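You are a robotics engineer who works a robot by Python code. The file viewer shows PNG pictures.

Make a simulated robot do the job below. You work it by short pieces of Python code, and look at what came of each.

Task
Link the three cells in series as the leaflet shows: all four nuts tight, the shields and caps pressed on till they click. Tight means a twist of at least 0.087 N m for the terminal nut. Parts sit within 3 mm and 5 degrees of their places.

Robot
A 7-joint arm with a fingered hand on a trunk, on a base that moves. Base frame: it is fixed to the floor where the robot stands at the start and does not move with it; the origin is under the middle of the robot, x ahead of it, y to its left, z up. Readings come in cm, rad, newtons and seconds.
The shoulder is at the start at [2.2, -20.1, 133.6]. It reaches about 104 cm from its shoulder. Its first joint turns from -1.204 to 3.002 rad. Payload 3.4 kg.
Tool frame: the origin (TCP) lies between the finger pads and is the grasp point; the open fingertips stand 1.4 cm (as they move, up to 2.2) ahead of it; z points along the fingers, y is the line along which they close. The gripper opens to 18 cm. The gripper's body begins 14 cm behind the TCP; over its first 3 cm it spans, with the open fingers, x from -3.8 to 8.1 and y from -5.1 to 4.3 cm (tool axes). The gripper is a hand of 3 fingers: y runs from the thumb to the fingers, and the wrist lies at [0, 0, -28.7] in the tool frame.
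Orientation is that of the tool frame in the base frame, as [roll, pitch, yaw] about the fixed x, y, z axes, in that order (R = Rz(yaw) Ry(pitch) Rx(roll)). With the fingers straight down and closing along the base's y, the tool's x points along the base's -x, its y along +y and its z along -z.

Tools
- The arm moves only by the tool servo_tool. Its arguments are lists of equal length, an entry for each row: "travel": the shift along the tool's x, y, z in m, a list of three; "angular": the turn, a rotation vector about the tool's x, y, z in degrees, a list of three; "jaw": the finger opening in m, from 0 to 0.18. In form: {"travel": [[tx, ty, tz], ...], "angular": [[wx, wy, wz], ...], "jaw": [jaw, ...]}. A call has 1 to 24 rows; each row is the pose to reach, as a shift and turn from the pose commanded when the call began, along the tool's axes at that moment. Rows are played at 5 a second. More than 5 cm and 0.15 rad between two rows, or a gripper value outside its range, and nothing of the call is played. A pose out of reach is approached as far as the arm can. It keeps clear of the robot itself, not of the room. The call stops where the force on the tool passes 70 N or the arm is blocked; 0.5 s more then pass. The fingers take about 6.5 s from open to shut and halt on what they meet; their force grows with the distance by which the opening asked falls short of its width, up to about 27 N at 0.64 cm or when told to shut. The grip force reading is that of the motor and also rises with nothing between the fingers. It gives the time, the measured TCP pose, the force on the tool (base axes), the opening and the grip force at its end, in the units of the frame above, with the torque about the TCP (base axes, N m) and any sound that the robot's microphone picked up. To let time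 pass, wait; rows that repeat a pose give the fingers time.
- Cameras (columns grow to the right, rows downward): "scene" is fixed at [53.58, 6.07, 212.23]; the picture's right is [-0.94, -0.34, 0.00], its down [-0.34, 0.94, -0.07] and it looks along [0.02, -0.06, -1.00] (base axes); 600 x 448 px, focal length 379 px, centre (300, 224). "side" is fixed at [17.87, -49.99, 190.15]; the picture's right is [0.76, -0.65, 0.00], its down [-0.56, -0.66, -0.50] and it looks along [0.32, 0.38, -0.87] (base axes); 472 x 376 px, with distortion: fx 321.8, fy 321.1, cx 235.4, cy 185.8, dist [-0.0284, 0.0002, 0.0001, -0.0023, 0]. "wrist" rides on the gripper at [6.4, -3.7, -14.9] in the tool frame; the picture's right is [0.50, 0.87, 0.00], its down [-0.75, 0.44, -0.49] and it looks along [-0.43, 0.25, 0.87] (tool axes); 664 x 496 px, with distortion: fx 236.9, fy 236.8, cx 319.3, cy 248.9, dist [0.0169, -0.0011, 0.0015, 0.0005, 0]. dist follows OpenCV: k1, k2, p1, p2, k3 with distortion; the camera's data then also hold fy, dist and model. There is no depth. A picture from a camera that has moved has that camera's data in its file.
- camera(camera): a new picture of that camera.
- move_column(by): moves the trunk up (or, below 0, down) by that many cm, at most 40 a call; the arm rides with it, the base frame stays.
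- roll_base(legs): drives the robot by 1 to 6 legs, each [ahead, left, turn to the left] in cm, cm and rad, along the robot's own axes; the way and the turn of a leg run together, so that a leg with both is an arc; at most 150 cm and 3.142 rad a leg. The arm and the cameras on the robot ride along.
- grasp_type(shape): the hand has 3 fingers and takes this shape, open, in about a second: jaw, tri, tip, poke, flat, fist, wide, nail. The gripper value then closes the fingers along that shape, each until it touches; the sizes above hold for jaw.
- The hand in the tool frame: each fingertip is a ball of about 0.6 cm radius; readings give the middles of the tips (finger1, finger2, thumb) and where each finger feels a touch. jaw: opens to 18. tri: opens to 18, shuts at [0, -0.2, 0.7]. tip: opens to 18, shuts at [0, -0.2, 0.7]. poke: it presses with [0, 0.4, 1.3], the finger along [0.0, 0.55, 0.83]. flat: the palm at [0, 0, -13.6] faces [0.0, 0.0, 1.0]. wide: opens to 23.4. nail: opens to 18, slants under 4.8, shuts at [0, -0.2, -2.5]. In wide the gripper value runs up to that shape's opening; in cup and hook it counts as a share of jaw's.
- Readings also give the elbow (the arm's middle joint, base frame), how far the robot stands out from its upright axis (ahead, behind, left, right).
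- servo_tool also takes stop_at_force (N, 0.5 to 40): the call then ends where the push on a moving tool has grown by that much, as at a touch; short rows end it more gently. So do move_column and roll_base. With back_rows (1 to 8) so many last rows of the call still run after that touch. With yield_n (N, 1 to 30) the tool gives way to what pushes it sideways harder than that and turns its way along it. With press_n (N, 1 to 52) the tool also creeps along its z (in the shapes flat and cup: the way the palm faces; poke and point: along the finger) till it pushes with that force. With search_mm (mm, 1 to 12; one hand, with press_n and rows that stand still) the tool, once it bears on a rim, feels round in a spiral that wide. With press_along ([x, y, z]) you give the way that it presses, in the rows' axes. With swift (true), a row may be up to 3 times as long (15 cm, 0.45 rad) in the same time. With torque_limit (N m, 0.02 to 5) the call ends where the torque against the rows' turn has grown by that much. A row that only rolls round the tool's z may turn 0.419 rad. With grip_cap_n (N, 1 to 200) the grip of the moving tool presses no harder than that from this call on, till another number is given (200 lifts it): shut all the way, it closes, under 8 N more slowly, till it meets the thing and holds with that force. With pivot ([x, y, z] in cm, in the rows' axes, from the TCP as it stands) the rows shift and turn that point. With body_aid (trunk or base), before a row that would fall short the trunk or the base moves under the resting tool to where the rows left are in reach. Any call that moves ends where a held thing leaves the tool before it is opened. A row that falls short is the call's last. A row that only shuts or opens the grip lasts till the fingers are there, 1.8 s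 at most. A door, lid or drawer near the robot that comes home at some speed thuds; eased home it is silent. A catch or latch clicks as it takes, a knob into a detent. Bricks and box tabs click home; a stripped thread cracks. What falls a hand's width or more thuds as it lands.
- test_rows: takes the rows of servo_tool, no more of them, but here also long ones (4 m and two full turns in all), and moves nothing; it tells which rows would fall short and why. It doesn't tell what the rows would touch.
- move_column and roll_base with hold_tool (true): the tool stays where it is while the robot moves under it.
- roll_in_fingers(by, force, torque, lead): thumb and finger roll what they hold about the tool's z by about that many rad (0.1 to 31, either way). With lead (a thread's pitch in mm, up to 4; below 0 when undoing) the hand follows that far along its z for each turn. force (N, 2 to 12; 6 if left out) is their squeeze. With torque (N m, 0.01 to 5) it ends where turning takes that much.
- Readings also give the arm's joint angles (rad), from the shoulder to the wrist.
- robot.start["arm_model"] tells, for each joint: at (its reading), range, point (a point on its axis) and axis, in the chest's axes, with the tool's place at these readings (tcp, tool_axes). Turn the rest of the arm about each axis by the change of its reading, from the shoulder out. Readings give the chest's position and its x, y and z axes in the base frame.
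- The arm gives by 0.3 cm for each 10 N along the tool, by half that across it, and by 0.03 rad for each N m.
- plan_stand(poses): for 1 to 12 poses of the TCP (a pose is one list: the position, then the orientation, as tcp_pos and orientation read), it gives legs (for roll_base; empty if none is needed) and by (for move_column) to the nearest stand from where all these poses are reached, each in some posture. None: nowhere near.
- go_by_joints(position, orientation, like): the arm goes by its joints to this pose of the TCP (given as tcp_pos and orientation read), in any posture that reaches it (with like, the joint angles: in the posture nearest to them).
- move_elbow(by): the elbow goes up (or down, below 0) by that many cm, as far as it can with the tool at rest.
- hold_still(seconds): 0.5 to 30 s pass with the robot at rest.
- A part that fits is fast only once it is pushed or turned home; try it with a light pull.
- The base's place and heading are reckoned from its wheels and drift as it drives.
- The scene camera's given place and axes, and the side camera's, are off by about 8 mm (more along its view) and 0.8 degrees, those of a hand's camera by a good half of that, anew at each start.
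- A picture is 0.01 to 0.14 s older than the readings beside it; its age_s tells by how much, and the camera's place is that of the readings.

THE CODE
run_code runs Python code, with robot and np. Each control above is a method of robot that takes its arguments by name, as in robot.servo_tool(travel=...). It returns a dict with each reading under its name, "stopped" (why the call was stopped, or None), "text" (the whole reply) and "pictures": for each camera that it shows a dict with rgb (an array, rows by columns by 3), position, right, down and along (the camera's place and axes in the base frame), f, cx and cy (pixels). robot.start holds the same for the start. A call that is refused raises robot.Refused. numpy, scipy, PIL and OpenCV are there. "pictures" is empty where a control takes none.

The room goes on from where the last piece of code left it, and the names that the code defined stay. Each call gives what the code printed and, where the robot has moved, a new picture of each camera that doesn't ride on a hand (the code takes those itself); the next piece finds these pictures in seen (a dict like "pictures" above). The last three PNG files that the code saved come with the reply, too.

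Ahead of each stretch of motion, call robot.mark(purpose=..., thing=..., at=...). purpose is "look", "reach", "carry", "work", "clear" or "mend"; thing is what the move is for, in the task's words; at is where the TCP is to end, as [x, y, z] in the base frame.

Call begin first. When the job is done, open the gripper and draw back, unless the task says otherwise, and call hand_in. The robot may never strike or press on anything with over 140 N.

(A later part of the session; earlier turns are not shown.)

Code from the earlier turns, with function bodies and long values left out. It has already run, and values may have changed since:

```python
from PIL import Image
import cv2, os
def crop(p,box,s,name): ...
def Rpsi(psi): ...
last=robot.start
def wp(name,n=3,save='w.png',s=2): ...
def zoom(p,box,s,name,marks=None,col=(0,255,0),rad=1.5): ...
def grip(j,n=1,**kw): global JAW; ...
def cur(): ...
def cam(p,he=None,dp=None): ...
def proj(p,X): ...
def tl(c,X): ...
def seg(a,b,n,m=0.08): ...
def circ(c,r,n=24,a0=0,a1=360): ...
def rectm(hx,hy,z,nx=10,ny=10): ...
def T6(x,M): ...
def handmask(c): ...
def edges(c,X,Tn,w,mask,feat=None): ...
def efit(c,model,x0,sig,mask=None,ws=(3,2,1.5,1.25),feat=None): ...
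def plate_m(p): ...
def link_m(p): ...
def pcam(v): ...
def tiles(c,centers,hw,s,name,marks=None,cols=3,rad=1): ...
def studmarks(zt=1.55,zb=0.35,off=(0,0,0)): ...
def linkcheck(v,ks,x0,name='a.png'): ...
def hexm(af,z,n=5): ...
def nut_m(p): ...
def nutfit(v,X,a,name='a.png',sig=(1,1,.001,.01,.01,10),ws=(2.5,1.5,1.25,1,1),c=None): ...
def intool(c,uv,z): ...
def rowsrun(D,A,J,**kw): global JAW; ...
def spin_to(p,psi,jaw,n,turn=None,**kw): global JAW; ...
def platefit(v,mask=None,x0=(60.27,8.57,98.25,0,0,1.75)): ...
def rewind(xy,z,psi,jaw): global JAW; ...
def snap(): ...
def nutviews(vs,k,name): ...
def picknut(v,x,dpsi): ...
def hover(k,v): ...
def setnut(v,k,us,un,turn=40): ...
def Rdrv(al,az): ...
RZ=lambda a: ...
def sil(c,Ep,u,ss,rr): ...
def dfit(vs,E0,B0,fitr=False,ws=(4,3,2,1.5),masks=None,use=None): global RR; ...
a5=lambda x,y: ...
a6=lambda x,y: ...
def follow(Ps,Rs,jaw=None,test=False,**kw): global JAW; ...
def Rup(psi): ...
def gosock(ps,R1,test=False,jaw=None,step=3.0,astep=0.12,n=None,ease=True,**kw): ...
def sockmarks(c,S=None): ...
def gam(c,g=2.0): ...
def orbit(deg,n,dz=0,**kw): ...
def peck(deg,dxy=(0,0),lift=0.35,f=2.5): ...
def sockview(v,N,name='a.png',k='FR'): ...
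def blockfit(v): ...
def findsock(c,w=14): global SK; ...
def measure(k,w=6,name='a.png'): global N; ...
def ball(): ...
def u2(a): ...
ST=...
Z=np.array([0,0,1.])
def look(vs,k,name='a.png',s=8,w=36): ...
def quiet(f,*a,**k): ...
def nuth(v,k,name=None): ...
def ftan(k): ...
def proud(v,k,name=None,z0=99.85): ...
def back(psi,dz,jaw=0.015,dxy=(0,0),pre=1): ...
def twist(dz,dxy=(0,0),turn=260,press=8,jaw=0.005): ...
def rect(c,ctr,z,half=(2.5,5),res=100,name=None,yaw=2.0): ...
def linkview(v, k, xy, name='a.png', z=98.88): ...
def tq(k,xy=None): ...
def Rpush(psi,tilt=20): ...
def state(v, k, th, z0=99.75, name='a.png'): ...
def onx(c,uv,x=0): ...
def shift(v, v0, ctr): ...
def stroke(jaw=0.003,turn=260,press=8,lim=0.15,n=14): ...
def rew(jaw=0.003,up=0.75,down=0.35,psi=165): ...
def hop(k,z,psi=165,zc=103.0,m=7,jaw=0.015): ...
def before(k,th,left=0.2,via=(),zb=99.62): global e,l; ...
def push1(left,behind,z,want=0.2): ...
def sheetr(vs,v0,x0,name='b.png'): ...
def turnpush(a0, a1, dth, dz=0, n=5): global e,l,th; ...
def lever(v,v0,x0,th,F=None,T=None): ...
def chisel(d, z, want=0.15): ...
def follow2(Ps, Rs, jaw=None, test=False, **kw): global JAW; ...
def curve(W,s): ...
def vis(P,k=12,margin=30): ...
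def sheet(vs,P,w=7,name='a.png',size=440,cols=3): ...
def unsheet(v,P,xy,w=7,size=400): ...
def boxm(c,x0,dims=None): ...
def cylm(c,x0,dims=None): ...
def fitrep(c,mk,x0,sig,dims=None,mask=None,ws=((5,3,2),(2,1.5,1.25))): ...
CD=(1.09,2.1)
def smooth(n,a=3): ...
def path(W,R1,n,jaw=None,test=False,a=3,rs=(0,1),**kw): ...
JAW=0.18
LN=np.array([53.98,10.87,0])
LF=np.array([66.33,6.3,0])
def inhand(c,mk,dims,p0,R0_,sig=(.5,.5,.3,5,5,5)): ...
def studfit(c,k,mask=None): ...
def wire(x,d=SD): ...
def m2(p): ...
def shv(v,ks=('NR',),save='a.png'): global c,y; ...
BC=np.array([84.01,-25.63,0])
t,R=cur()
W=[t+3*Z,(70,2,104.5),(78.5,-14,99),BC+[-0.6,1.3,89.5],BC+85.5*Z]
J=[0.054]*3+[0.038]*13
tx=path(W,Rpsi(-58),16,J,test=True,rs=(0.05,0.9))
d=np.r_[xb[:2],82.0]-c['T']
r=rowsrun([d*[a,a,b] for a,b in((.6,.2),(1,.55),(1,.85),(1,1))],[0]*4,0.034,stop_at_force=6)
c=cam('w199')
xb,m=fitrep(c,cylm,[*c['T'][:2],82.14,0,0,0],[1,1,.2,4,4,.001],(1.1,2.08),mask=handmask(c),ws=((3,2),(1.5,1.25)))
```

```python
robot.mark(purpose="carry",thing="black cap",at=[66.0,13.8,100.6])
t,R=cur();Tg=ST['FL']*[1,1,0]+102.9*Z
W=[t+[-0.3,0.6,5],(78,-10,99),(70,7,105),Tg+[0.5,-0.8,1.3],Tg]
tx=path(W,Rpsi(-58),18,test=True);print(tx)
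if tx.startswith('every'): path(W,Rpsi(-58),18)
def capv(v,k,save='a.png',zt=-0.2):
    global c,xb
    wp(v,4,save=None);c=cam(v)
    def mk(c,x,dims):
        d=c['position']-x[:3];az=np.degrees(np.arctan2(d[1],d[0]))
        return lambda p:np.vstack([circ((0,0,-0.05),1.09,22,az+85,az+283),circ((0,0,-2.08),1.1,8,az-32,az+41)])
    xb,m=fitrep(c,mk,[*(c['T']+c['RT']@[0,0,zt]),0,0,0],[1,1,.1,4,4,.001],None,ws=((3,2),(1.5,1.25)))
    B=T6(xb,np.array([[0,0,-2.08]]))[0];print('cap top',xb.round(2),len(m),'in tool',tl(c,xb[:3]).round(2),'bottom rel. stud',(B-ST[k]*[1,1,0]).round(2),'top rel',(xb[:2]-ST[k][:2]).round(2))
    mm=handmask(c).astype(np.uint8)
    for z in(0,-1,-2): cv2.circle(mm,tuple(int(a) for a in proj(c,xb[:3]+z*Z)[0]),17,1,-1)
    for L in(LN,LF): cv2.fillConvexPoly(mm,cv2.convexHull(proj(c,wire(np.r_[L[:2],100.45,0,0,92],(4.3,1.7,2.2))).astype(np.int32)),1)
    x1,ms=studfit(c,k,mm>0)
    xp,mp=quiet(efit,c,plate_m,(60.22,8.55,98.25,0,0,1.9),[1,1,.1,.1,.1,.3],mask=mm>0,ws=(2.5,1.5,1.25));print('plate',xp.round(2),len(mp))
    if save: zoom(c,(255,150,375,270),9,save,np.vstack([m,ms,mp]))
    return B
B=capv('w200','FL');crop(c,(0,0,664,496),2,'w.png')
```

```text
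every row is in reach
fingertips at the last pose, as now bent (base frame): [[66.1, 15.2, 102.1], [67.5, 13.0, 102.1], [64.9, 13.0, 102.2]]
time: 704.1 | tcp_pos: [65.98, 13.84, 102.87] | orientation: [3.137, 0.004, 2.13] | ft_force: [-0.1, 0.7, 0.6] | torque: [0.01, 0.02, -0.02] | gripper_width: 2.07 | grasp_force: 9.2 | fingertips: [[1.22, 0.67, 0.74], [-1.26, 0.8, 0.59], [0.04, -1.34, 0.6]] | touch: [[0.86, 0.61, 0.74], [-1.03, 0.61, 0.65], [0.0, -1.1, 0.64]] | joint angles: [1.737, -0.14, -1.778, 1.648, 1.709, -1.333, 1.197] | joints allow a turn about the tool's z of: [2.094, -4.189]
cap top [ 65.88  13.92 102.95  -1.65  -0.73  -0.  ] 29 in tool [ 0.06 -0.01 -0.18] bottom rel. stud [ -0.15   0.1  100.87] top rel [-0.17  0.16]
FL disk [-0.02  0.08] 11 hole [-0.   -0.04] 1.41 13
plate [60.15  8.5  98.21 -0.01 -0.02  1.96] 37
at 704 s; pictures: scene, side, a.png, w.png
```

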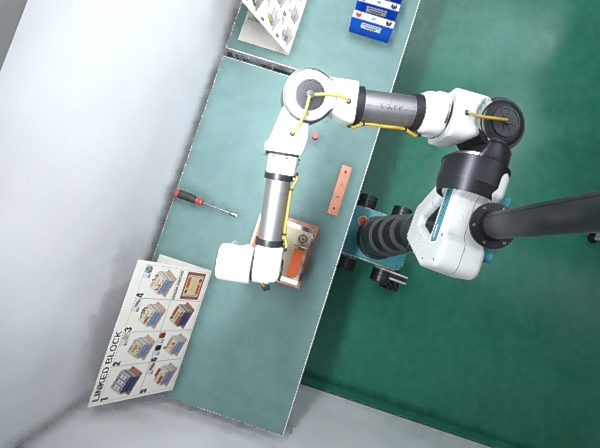

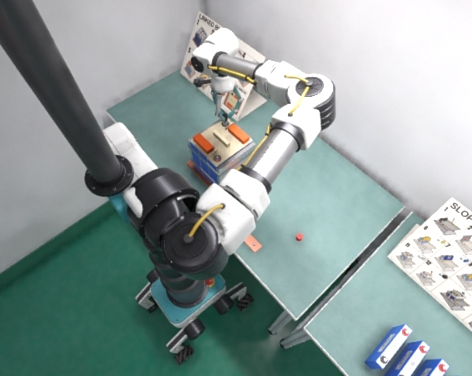

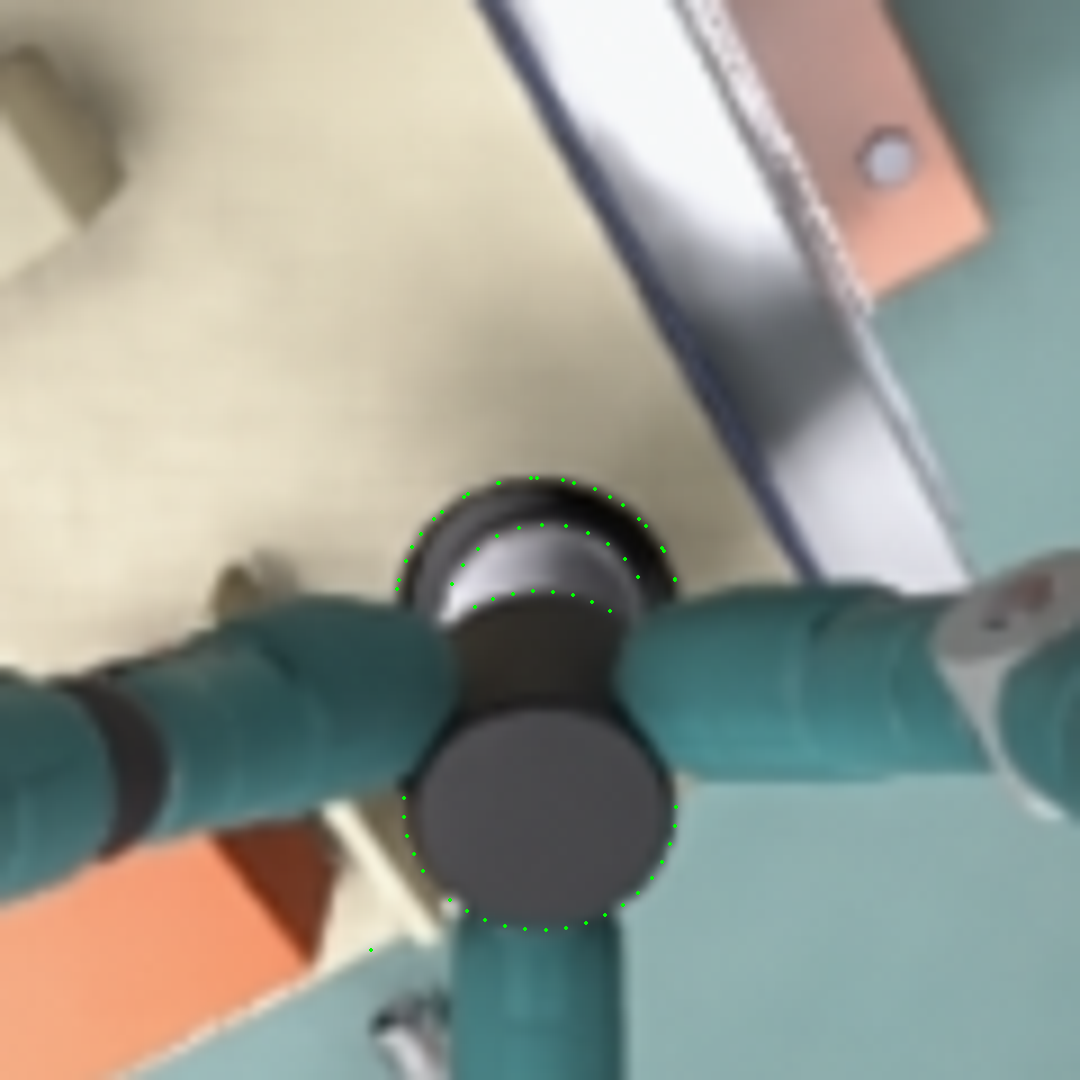

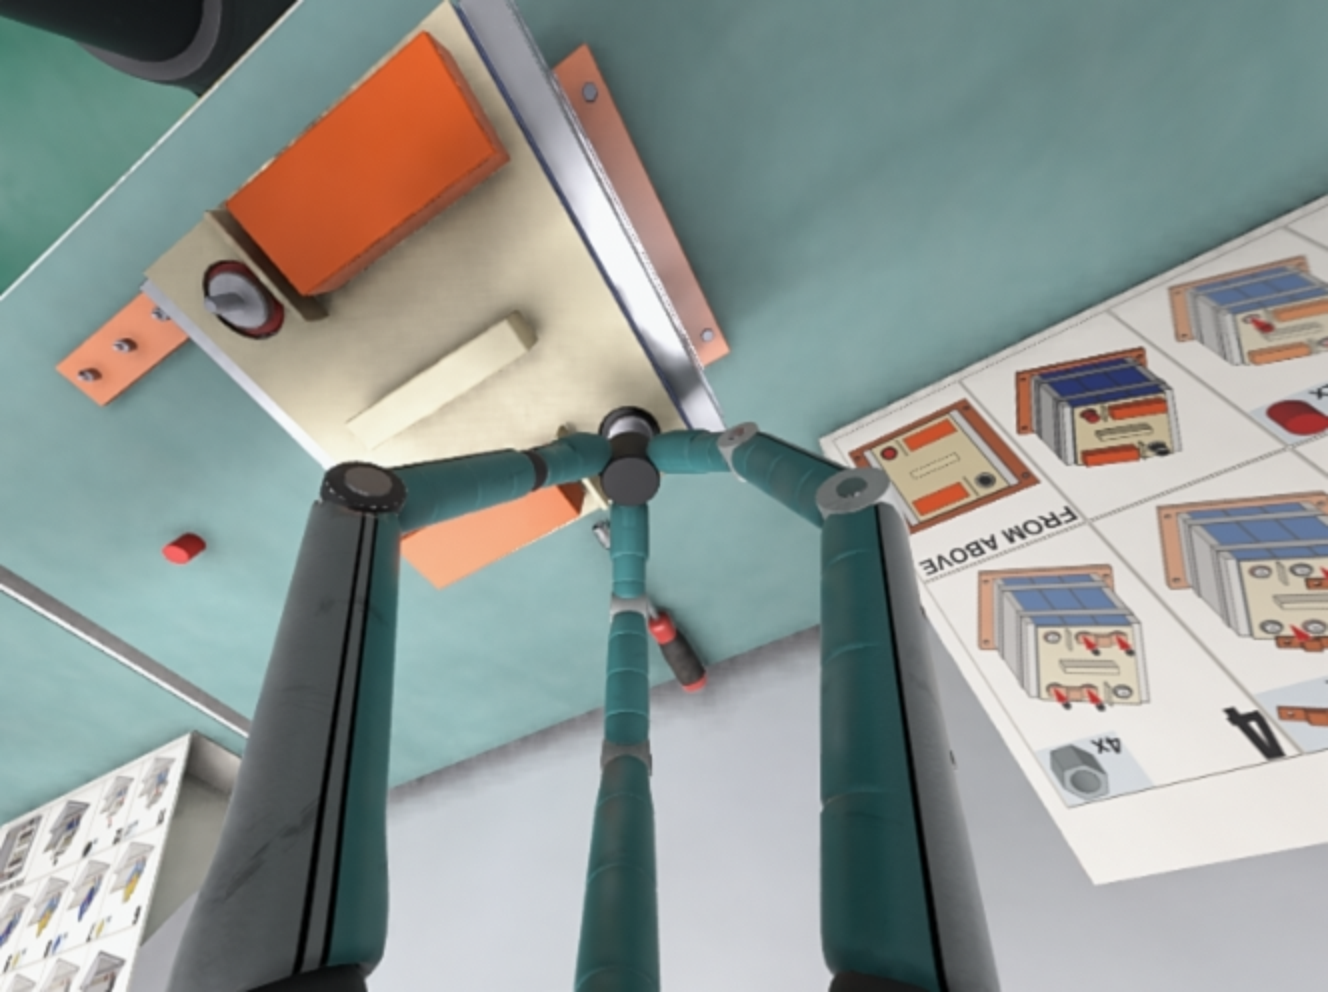

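```python
d=np.array([0.09,-0.11,-0.65])
rowsrun([d*s for s in(0.5,1)],[0]*2,JAW)
B=capv('w201','FL')
```

```text
time: 705.1 | tcp_pos: [66.24, 13.6, 102.14] | orientation: [3.14, 0.001, 2.131] | ft_force: [0.0, 0.4, 0.2] | torque: [-0.03, 0.0, 0.01] | gripper_width: 1.93 | grasp_force: 8.8 | fingertips: [[1.22, 0.67, 0.74], [-1.26, 0.8, 0.59], [0.03, -1.39, 0.69]] | touch: [[0.9, 0.61, 0.76], [-0.99, 0.54, 0.72], [0.01, -1.0, 0.64]] | joint angles: [1.726, -0.136, -1.787, 1.648, 1.7, -1.328, 1.196] | joints allow a turn about the tool's z of: [2.094, -4.189]
cap top [ 66.1   13.62 102.3   -1.52  -1.     0.  ] 23 in tool [ 0.08 -0.04 -0.18] bottom rel. stud [  0.08  -0.2  100.22] top rel [ 0.05 -0.15]
FL disk [0.   0.02] 10 hole [ 0.07 -0.08] 1.4 12
plate [60.23  8.47 98.17 -0.01 -0.05  1.86] 37
at 705 s; pictures: scene, side, a.png
```

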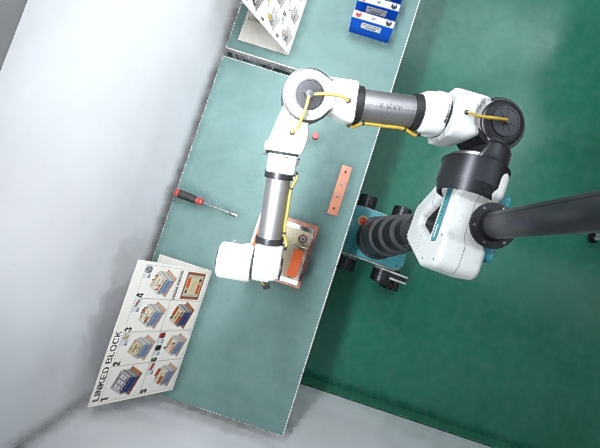

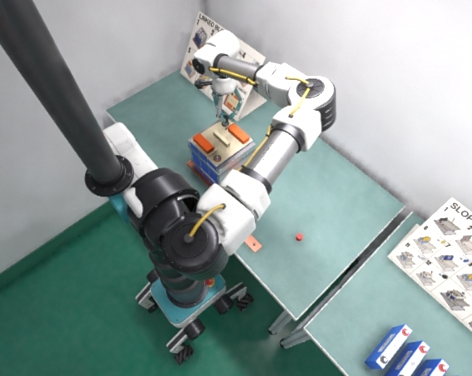

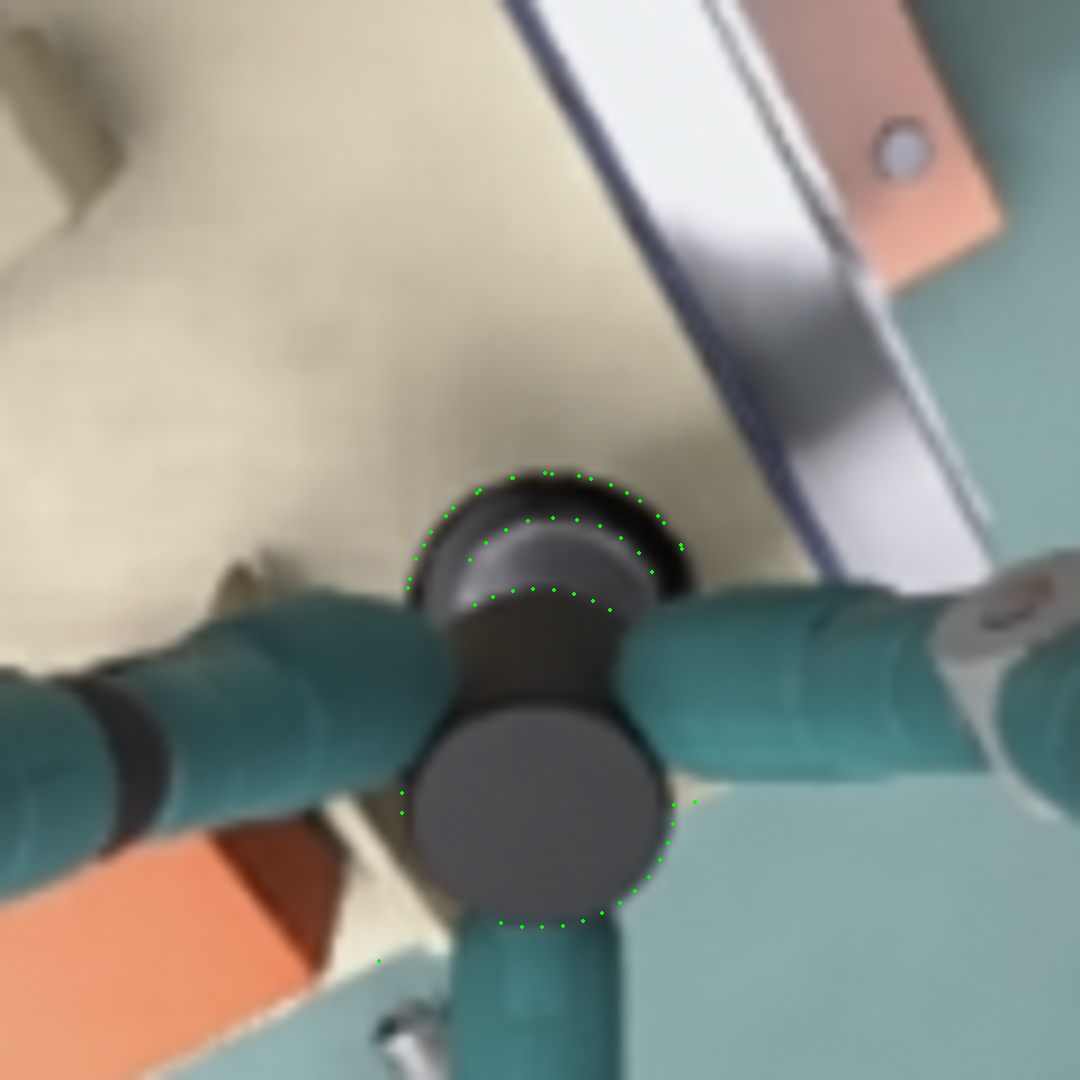

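```python
d=np.array([-0.05,0.13,0])
r=rowsrun([d-z*Z for z in (0.15,0.4,0.7,1.0,1.25,1.5,1.7,1.9,2.05,2.2)],[0]*10,JAW,stop_at_force=4)
B=capv('w202','FL')
```

```text
time: 707.4 | tcp_pos: [66.05, 13.73, 100.77] | orientation: [3.14, 0.001, 2.131] | ft_force: [0.6, 0.1, 1.3] | torque: [0.0, -0.01, 0.01] | gripper_width: 1.92 | grasp_force: 9.5 | fingertips: [[1.22, 0.67, 0.74], [-1.31, 0.73, 0.62], [0.03, -1.39, 0.69]] | touch: [[0.86, 0.63, 0.56], [-0.98, 0.65, 0.61], [0.16, -1.0, 0.58]] | joint angles: [1.703, -0.143, -1.803, 1.641, 1.677, -1.316, 1.199] | joints allow a turn about the tool's z of: [1.745, -4.189] | stopped in row 9: the force on the tool changed by as much as was asked; the commanded pose now lies on the row's line, as far along as the tool got
cap top [ 66.13  13.68 100.86   4.06   8.82  -0.  ] 28 in tool [-0.06  0.06 -0.11] bottom rel. stud [-0.24  0.07 98.81] top rel [ 0.08 -0.08]
FL disk [0. 0.] 0 hole [ 0.02 -0.11] 1.41 7
plate [60.16  8.44 98.23  0.01 -0.05  1.97] 34
at 707 s; pictures: scene, side, a.png
```

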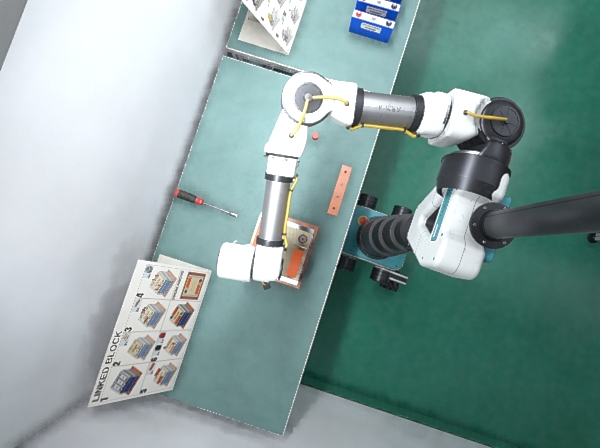

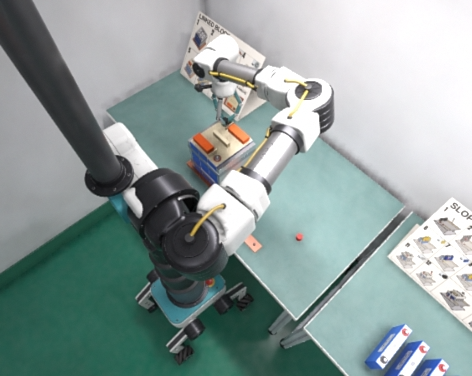

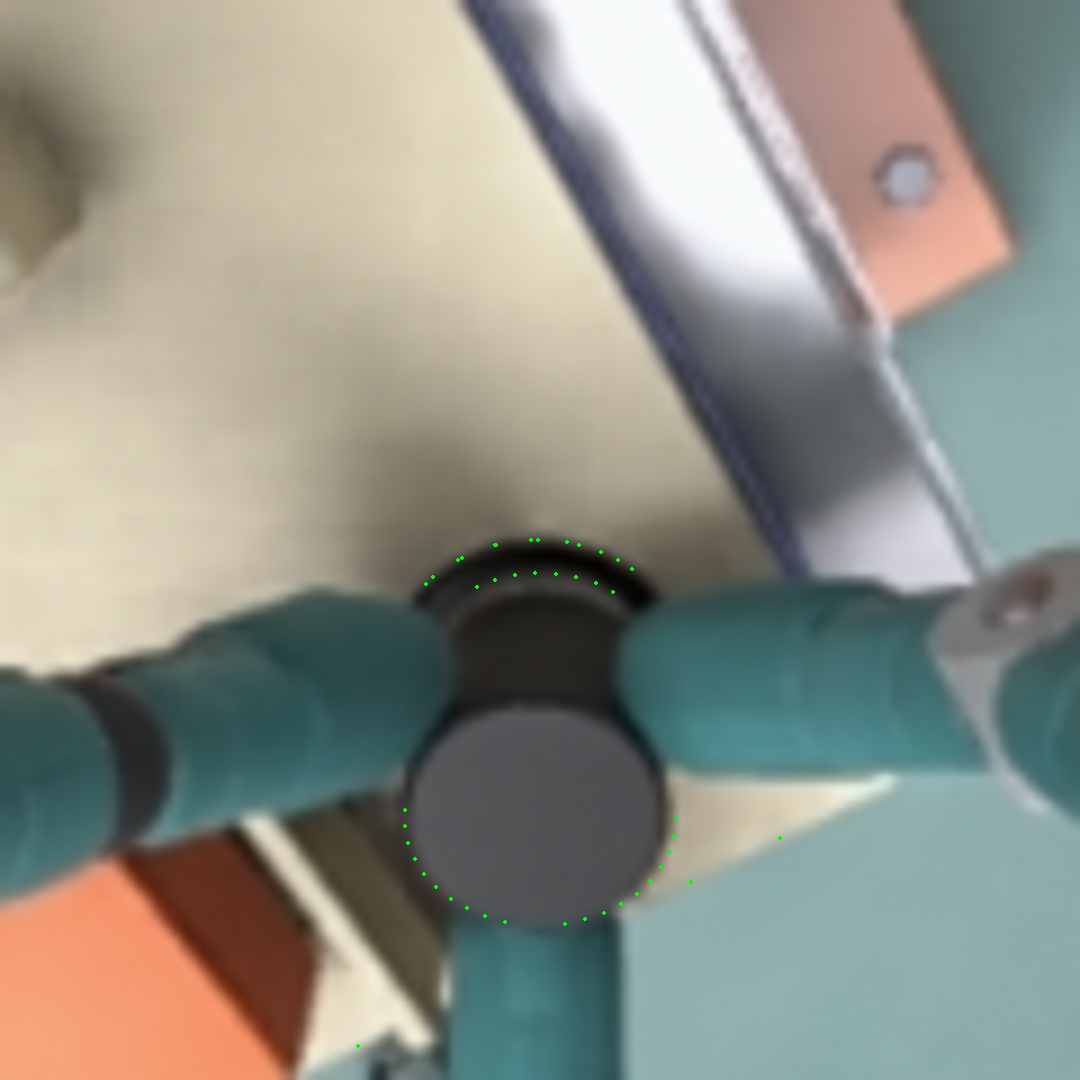

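```python
robot.mark(purpose="work",thing="black cap",at=[66.05,13.75,100.6])
r=rowsrun([-z*Z for z in (0.2,0.4,0.5,0.5,0.5)],[0]*5,JAW)
B=capv('w203','FL')
```

```text
time: 708.4 | tcp_pos: [66.11, 13.69, 100.55] | orientation: [3.139, -0.001, 2.132] | ft_force: [-1.0, 0.8, 9.3] | mean force: [-1.32, 0.08, 8.57] | torque: [0.02, 0.04, 0.0] | gripper_width: 1.93 | grasp_force: 8.7 | fingertips: [[1.22, 0.67, 0.74], [-1.31, 0.73, 0.62], [0.03, -1.39, 0.69]] | touch: [[0.83, 0.49, 0.65], [-0.88, 0.61, 0.54], [0.05, -1.09, 0.53]] | joint angles: [1.698, -0.143, -1.806, 1.637, 1.672, -1.312, 1.196] | joints allow a turn about the tool's z of: [1.745, -4.189]
cap top [ 66.25  13.76 100.77   2.26  12.69  -0.  ] 29 in tool [-0.06  0.1  -0.24] bottom rel. stud [-0.25  0.08 98.74] top rel [0.2 0. ]
FL disk [0. 0.] 0 hole [ 0.03 -0.04] 1.4 7
plate [60.2   8.5  98.21  0.02  0.    2.02] 33
at 708 s; pictures: scene, side, a.png
```

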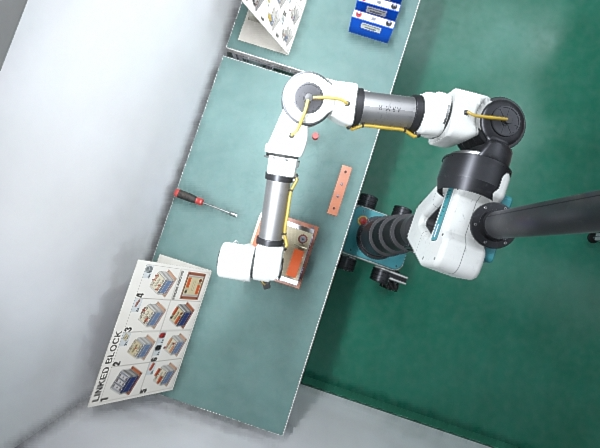

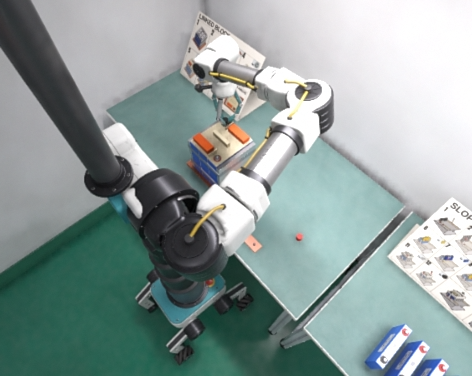

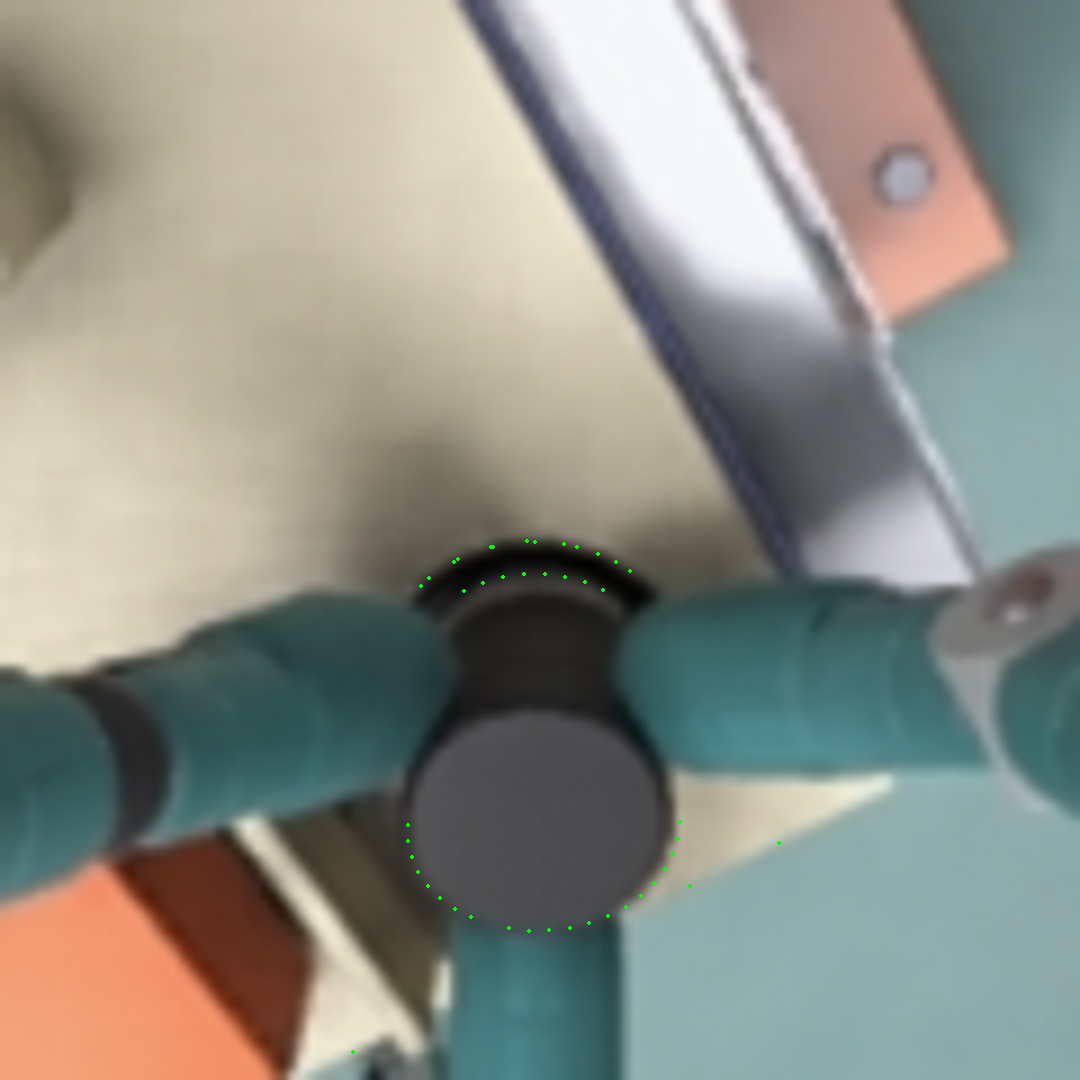

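```python
wp('w203b',10,save=None);c2=cam('w203b')
zoom(c2,(400,110,664,290),5,'a.png')
cc=cam('w200');zoom(cc,(500,160,600,245),12,'b.png')
cc=cam('w185');u=proj(cc,ST['FL']+98.8*Z)[0];i1=zoom(cc,(u[0]-35,u[1]-30,u[0]+35,u[1]+30),10,None)
cc=cam('w203b');u=proj(cc,ST['NR']+98.8*Z)[0];i2=zoom(cc,(u[0]-35,u[1]-30,u[0]+35,u[1]+30),10,None)
W=Image.new('RGB',(1400,600));W.paste(i1,(0,0));W.paste(i2,(700,0));W.save('c.png')
```

```text
at 708 s; pictures: a.png, b.png, c.png
```

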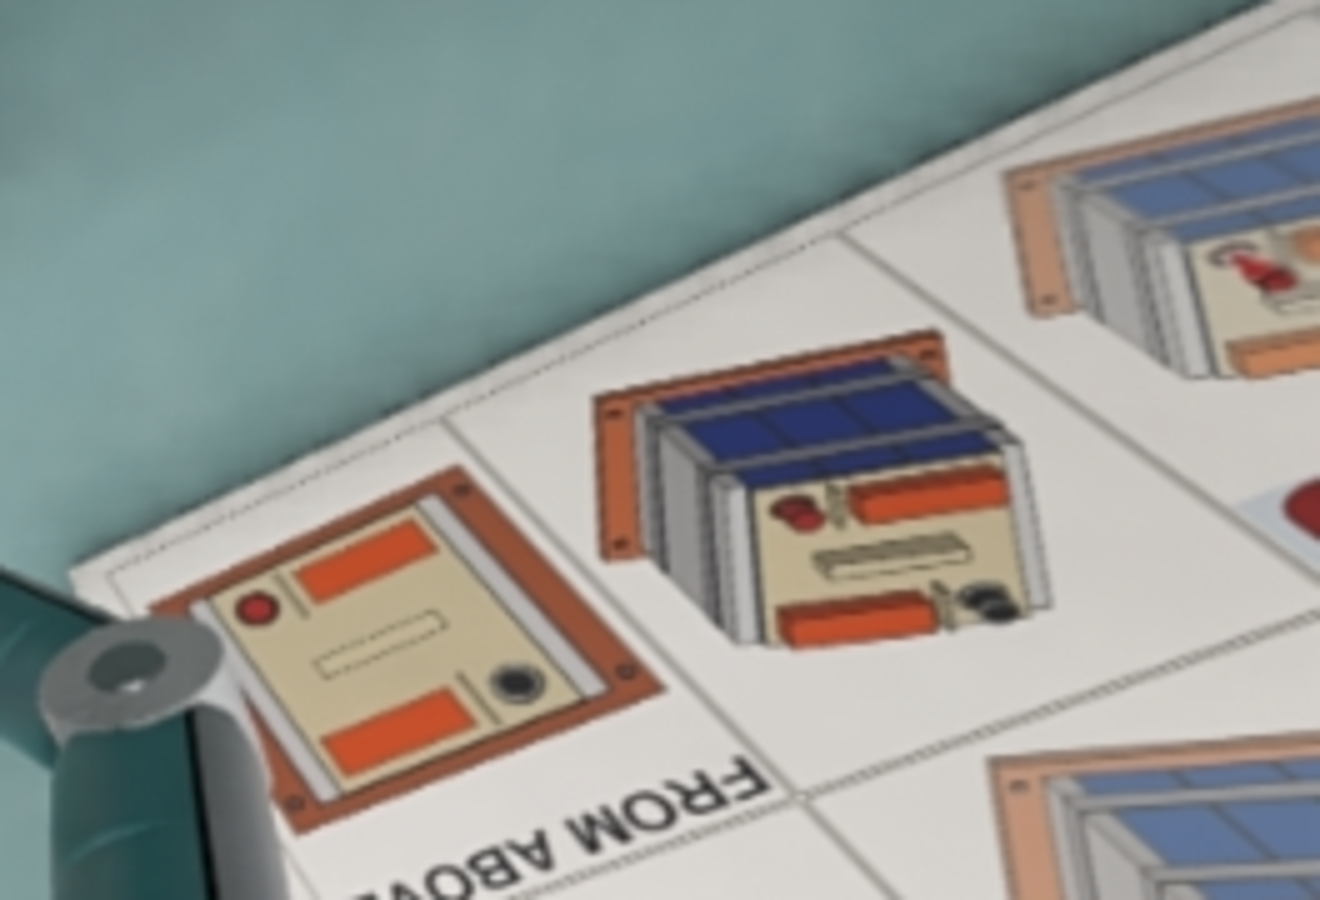

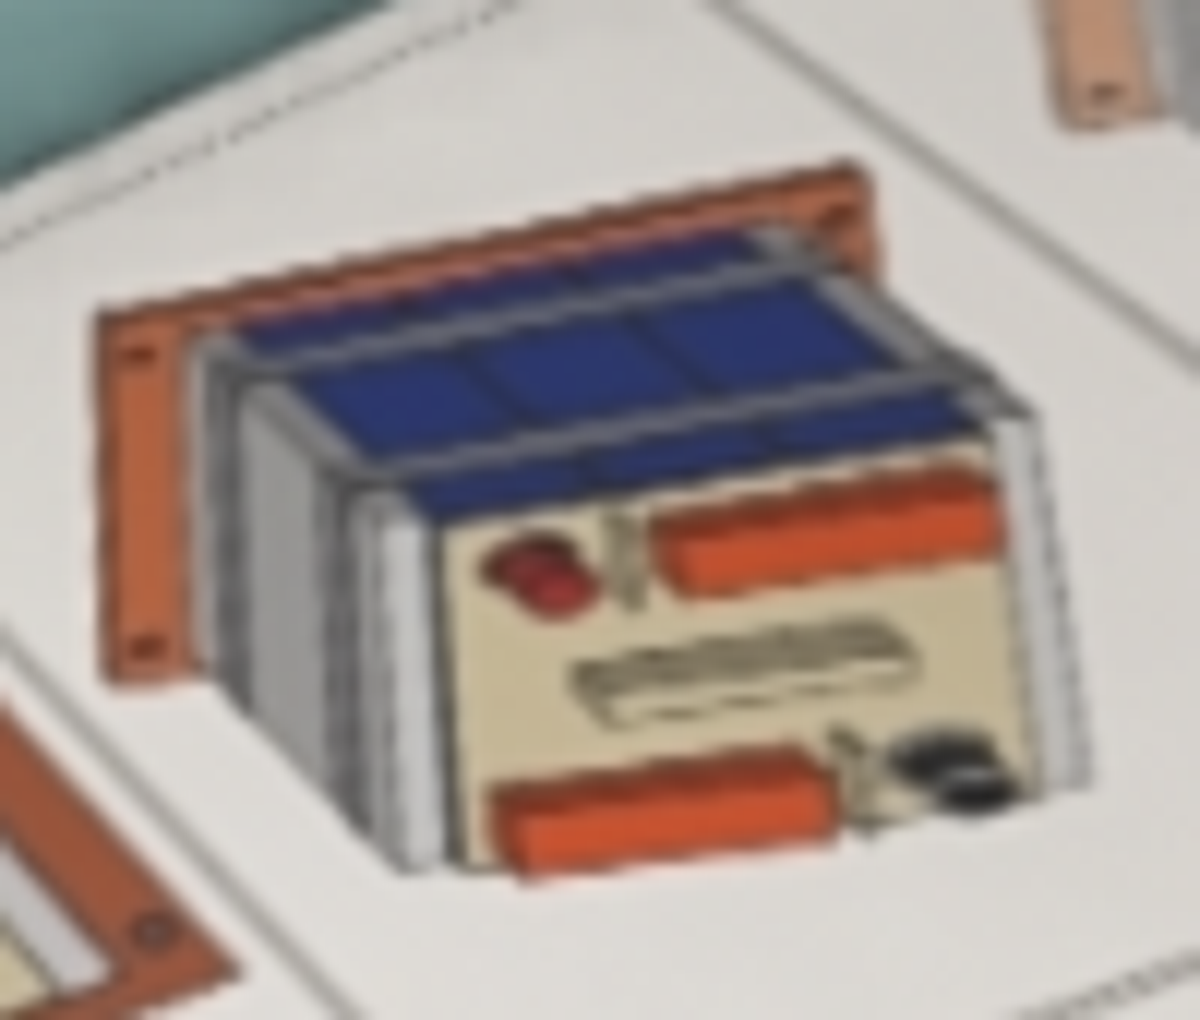

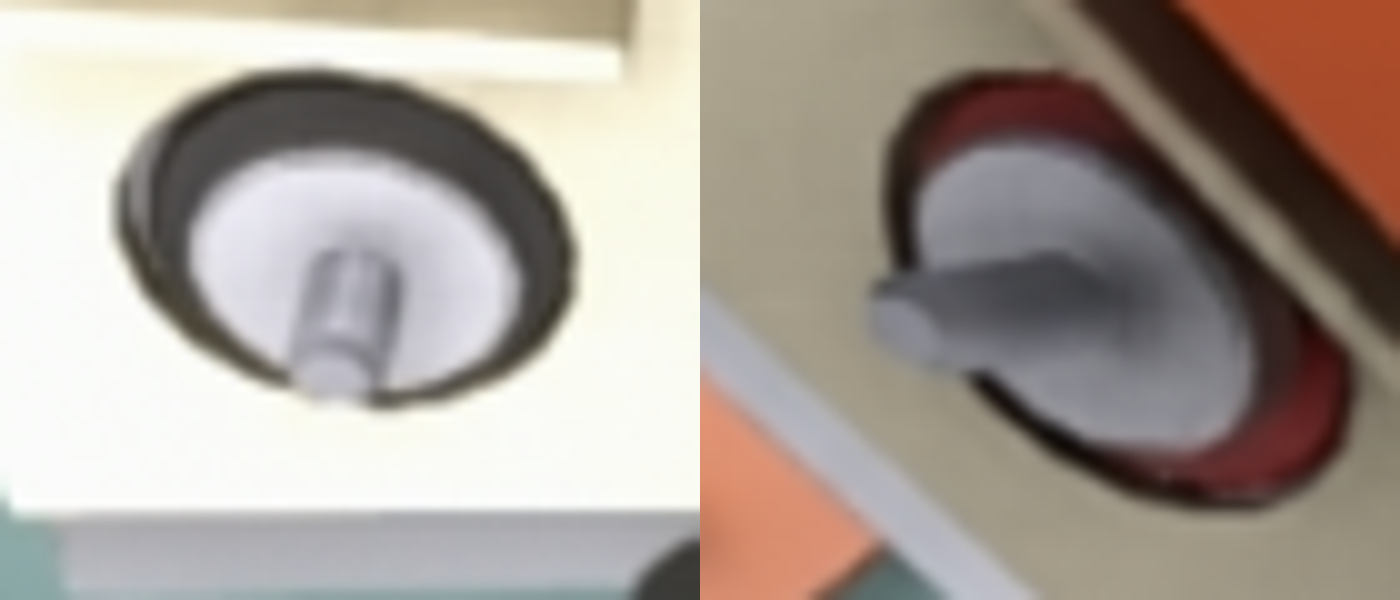

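```python
def bright(c,g=0.55):
    q=dict(c);q['rgb']=(255*(c['rgb']/255.)**g).astype(np.uint8);return q
def capm(c,x,dims):
    d=c['position']-x[:3];az=np.degrees(np.arctan2(d[1],d[0]))
    return lambda p:np.vstack([circ((0,0,-0.07),1.09,22,az+85,az+283),circ((0,0,0),1.02,14,az-70,az+80),circ((0,0,-2.08),1.1,8,az-32,az+41)])
ims=[]
for v in('w200','w201','w202','w203b'):
    cc=bright(cam(v));x0=[*(cc['T']+cc['RT']@[0.03,0,-0.2]),0,0,0]
    xx,m=fitrep(cc,capm,x0,[1,1,.1,4,4,.001],None,ws=((1.25,1),(1,0.75)))
    mm=handmask(cam(v)).astype(np.uint8)
    for z in(0,-1,-2): cv2.circle(mm,tuple(int(a) for a in proj(cc,xx[:3]+z*Z)[0]),16,1,-1)
    xh,mh=quiet(efit,cam(v),lambda p:circ((0,0,0),1.405,72),[*ST['FL'][:2],98.27,0,0,0],[1,1,.0001,.001,.001,.001],mask=mm>0,ws=(2,1.5,1.25,1))
    S=xh[:3]-[0.07,-0.02,0];B=T6(xx,np.array([[0,0,-2.08]]))[0]
    print(v,xx.round(2),'tool',tl(cc,xx[:3]).round(2),'bottom-stud',(B-S).round(2),'top-stud',(xx[:3]-S).round(2),(S-ST['FL'])[:2].round(2))
    ims.append(zoom(cc,(290,195,340,260),8,None,np.vstack([m,mh,proj(cc,circ((S[0],S[1],98.65),0.98,30)[:,:3])]),rad=.7))
W=Image.new('RGB',(1600,520));[W.paste(i,(400*k,0)) for k,i in enumerate(ims)];W.save('a.png')
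zoom(bright(cam('w203b'),0.45),(285,195,345,260),16,'b.png')
```

```text
w200 [ 66.03  13.84 102.73  -0.65   1.99   0.  ] tool [-0.09  0.08  0.04] bottom-stud [-0.01  0.08  2.39] top-stud [0.06 0.1  4.46] [-0.08 -0.03]
w201 [ 66.26  13.53 102.08  -0.44   1.8    0.  ] tool [-0.08  0.05  0.04] bottom-stud [ 0.14 -0.19  1.73] top-stud [ 0.2  -0.17  3.81] [ 0.   -0.06]
w202 [ 66.12  13.66 100.73   0.84  -0.04   0.  ] tool [-0.08  0.04  0.02] bottom-stud [0.13 0.01 0.38] top-stud [ 0.13 -0.02  2.46] [-0.06 -0.08]
w203b [ 66.2   13.73 100.64   0.49   0.79  -0.  ] tool [-0.05  0.03 -0.11] bottom-stud [ 0.15 -0.    0.29] top-stud [ 0.18 -0.02  2.37] [-0.03 -0.01]
at 708 s; pictures: a.png, b.png
```

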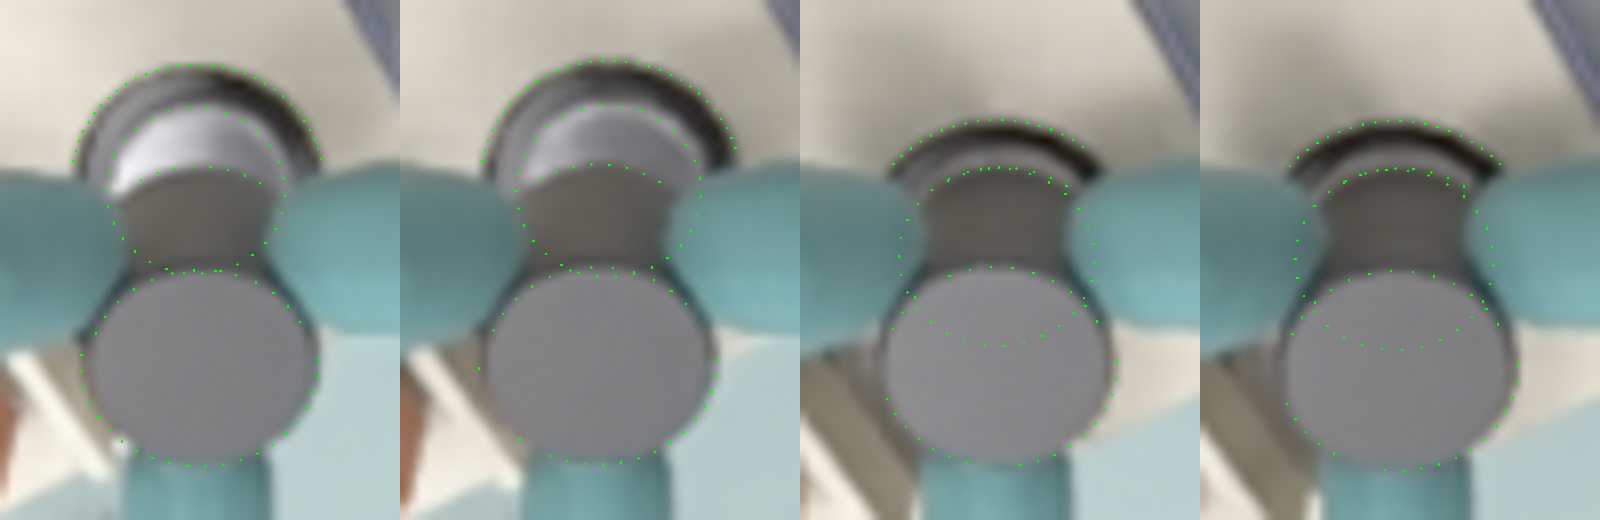

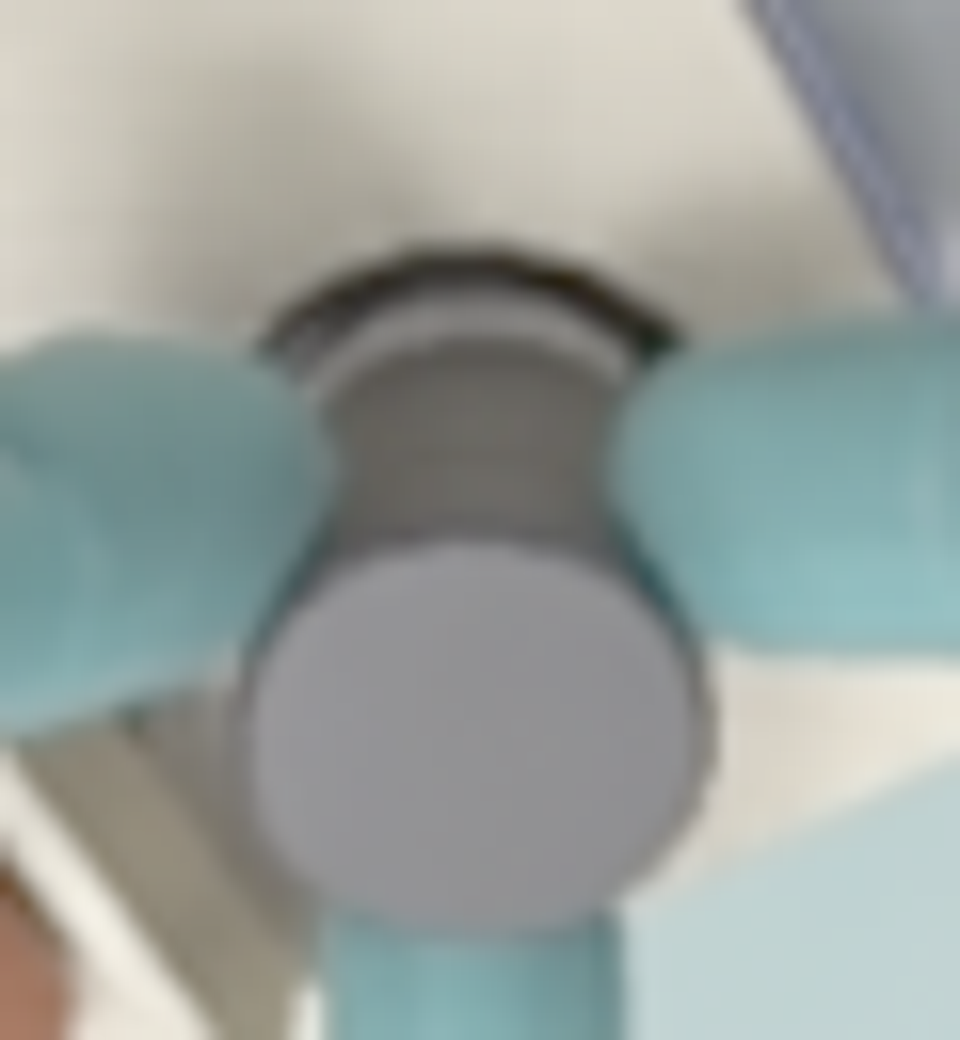

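```python
r=rowsrun([(-0.05,0,0.3),(-0.17,0,0.45),(-0.17,0,0.45),(-0.17,0,0.2),(-0.17,0,0),(-0.17,0,-0.15),(-0.17,0,-0.15),(-0.17,0,-0.15)],[0]*8,JAW,grip_cap_n=12)
def capv2(v,k,off=(0.07,-0.02),zt=-0.1,g=0.55):
    wp(v,6,save=None);cc=bright(cam(v),g);x0=[*(cc['T']+cc['RT']@[0.0,0,zt]),0,0,0]
    xx,m=fitrep(cc,capm,x0,[1,1,.1,4,4,.001],None,ws=((1.5,1.25),(1,0.75)))
    mm=handmask(cam(v)).astype(np.uint8)
    for z in(0,-1,-2): cv2.circle(mm,tuple(int(a) for a in proj(cc,xx[:3]+z*Z)[0]),16,1,-1)
    xh,mh=quiet(efit,cam(v),lambda p:circ((0,0,0),1.405,72),[*ST[k][:2],98.27,0,0,0],[1,1,.0001,.001,.001,.001],mask=mm>0,ws=(2,1.5,1.25,1))
    S=xh[:3]-[*off,0];B=T6(xx,np.array([[0,0,-2.08]]))[0]
    print(v,xx.round(2),'tool',tl(cc,xx[:3]).round(2),'bottom-stud',(B-S).round(2),'top-stud',(xx[:3]-S).round(2),(S-ST[k])[:2].round(2),len(mh))
    W=Image.new('RGB',(1440,900))
    W.paste(zoom(cc,(285,190,345,265),12,None,np.vstack([m,mh]),rad=1),(0,0));W.paste(zoom(cc,(285,190,345,265),12,None),(720,0));W.save('a.png');return B-S
capv2('w204','FL')
```

```text
time: 710.3 | tcp_pos: [66.06, 13.77, 100.49] | orientation: [3.137, 0.002, 2.129] | ft_force: [1.5, -0.8, 9.9] | mean force: [0.59, -0.37, 9.58] | torque: [-0.02, 0.02, -0.02] | gripper_width: 2.05 | grasp_force: 12.1 | fingertips: [[1.21, 0.69, 0.53], [-1.31, 0.73, 0.62], [0.03, -1.36, 0.62]] | touch: [[0.92, 0.5, 0.67], [-0.99, 0.65, 0.53], [0.08, -1.01, 0.61]] | joint angles: [1.696, -0.145, -1.806, 1.642, 1.669, -1.312, 1.203] | joints allow a turn about the tool's z of: [1.745, -4.189]
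w204 [ 65.97  13.82 100.99   2.32   2.74   0.  ] tool [ 0.09 -0.02 -0.51] bottom-stud [-0.2   0.19  0.65] top-stud [-0.1   0.11  2.72] [ 0.02 -0.05] 18
at 710 s; pictures: scene, side, a.png
```

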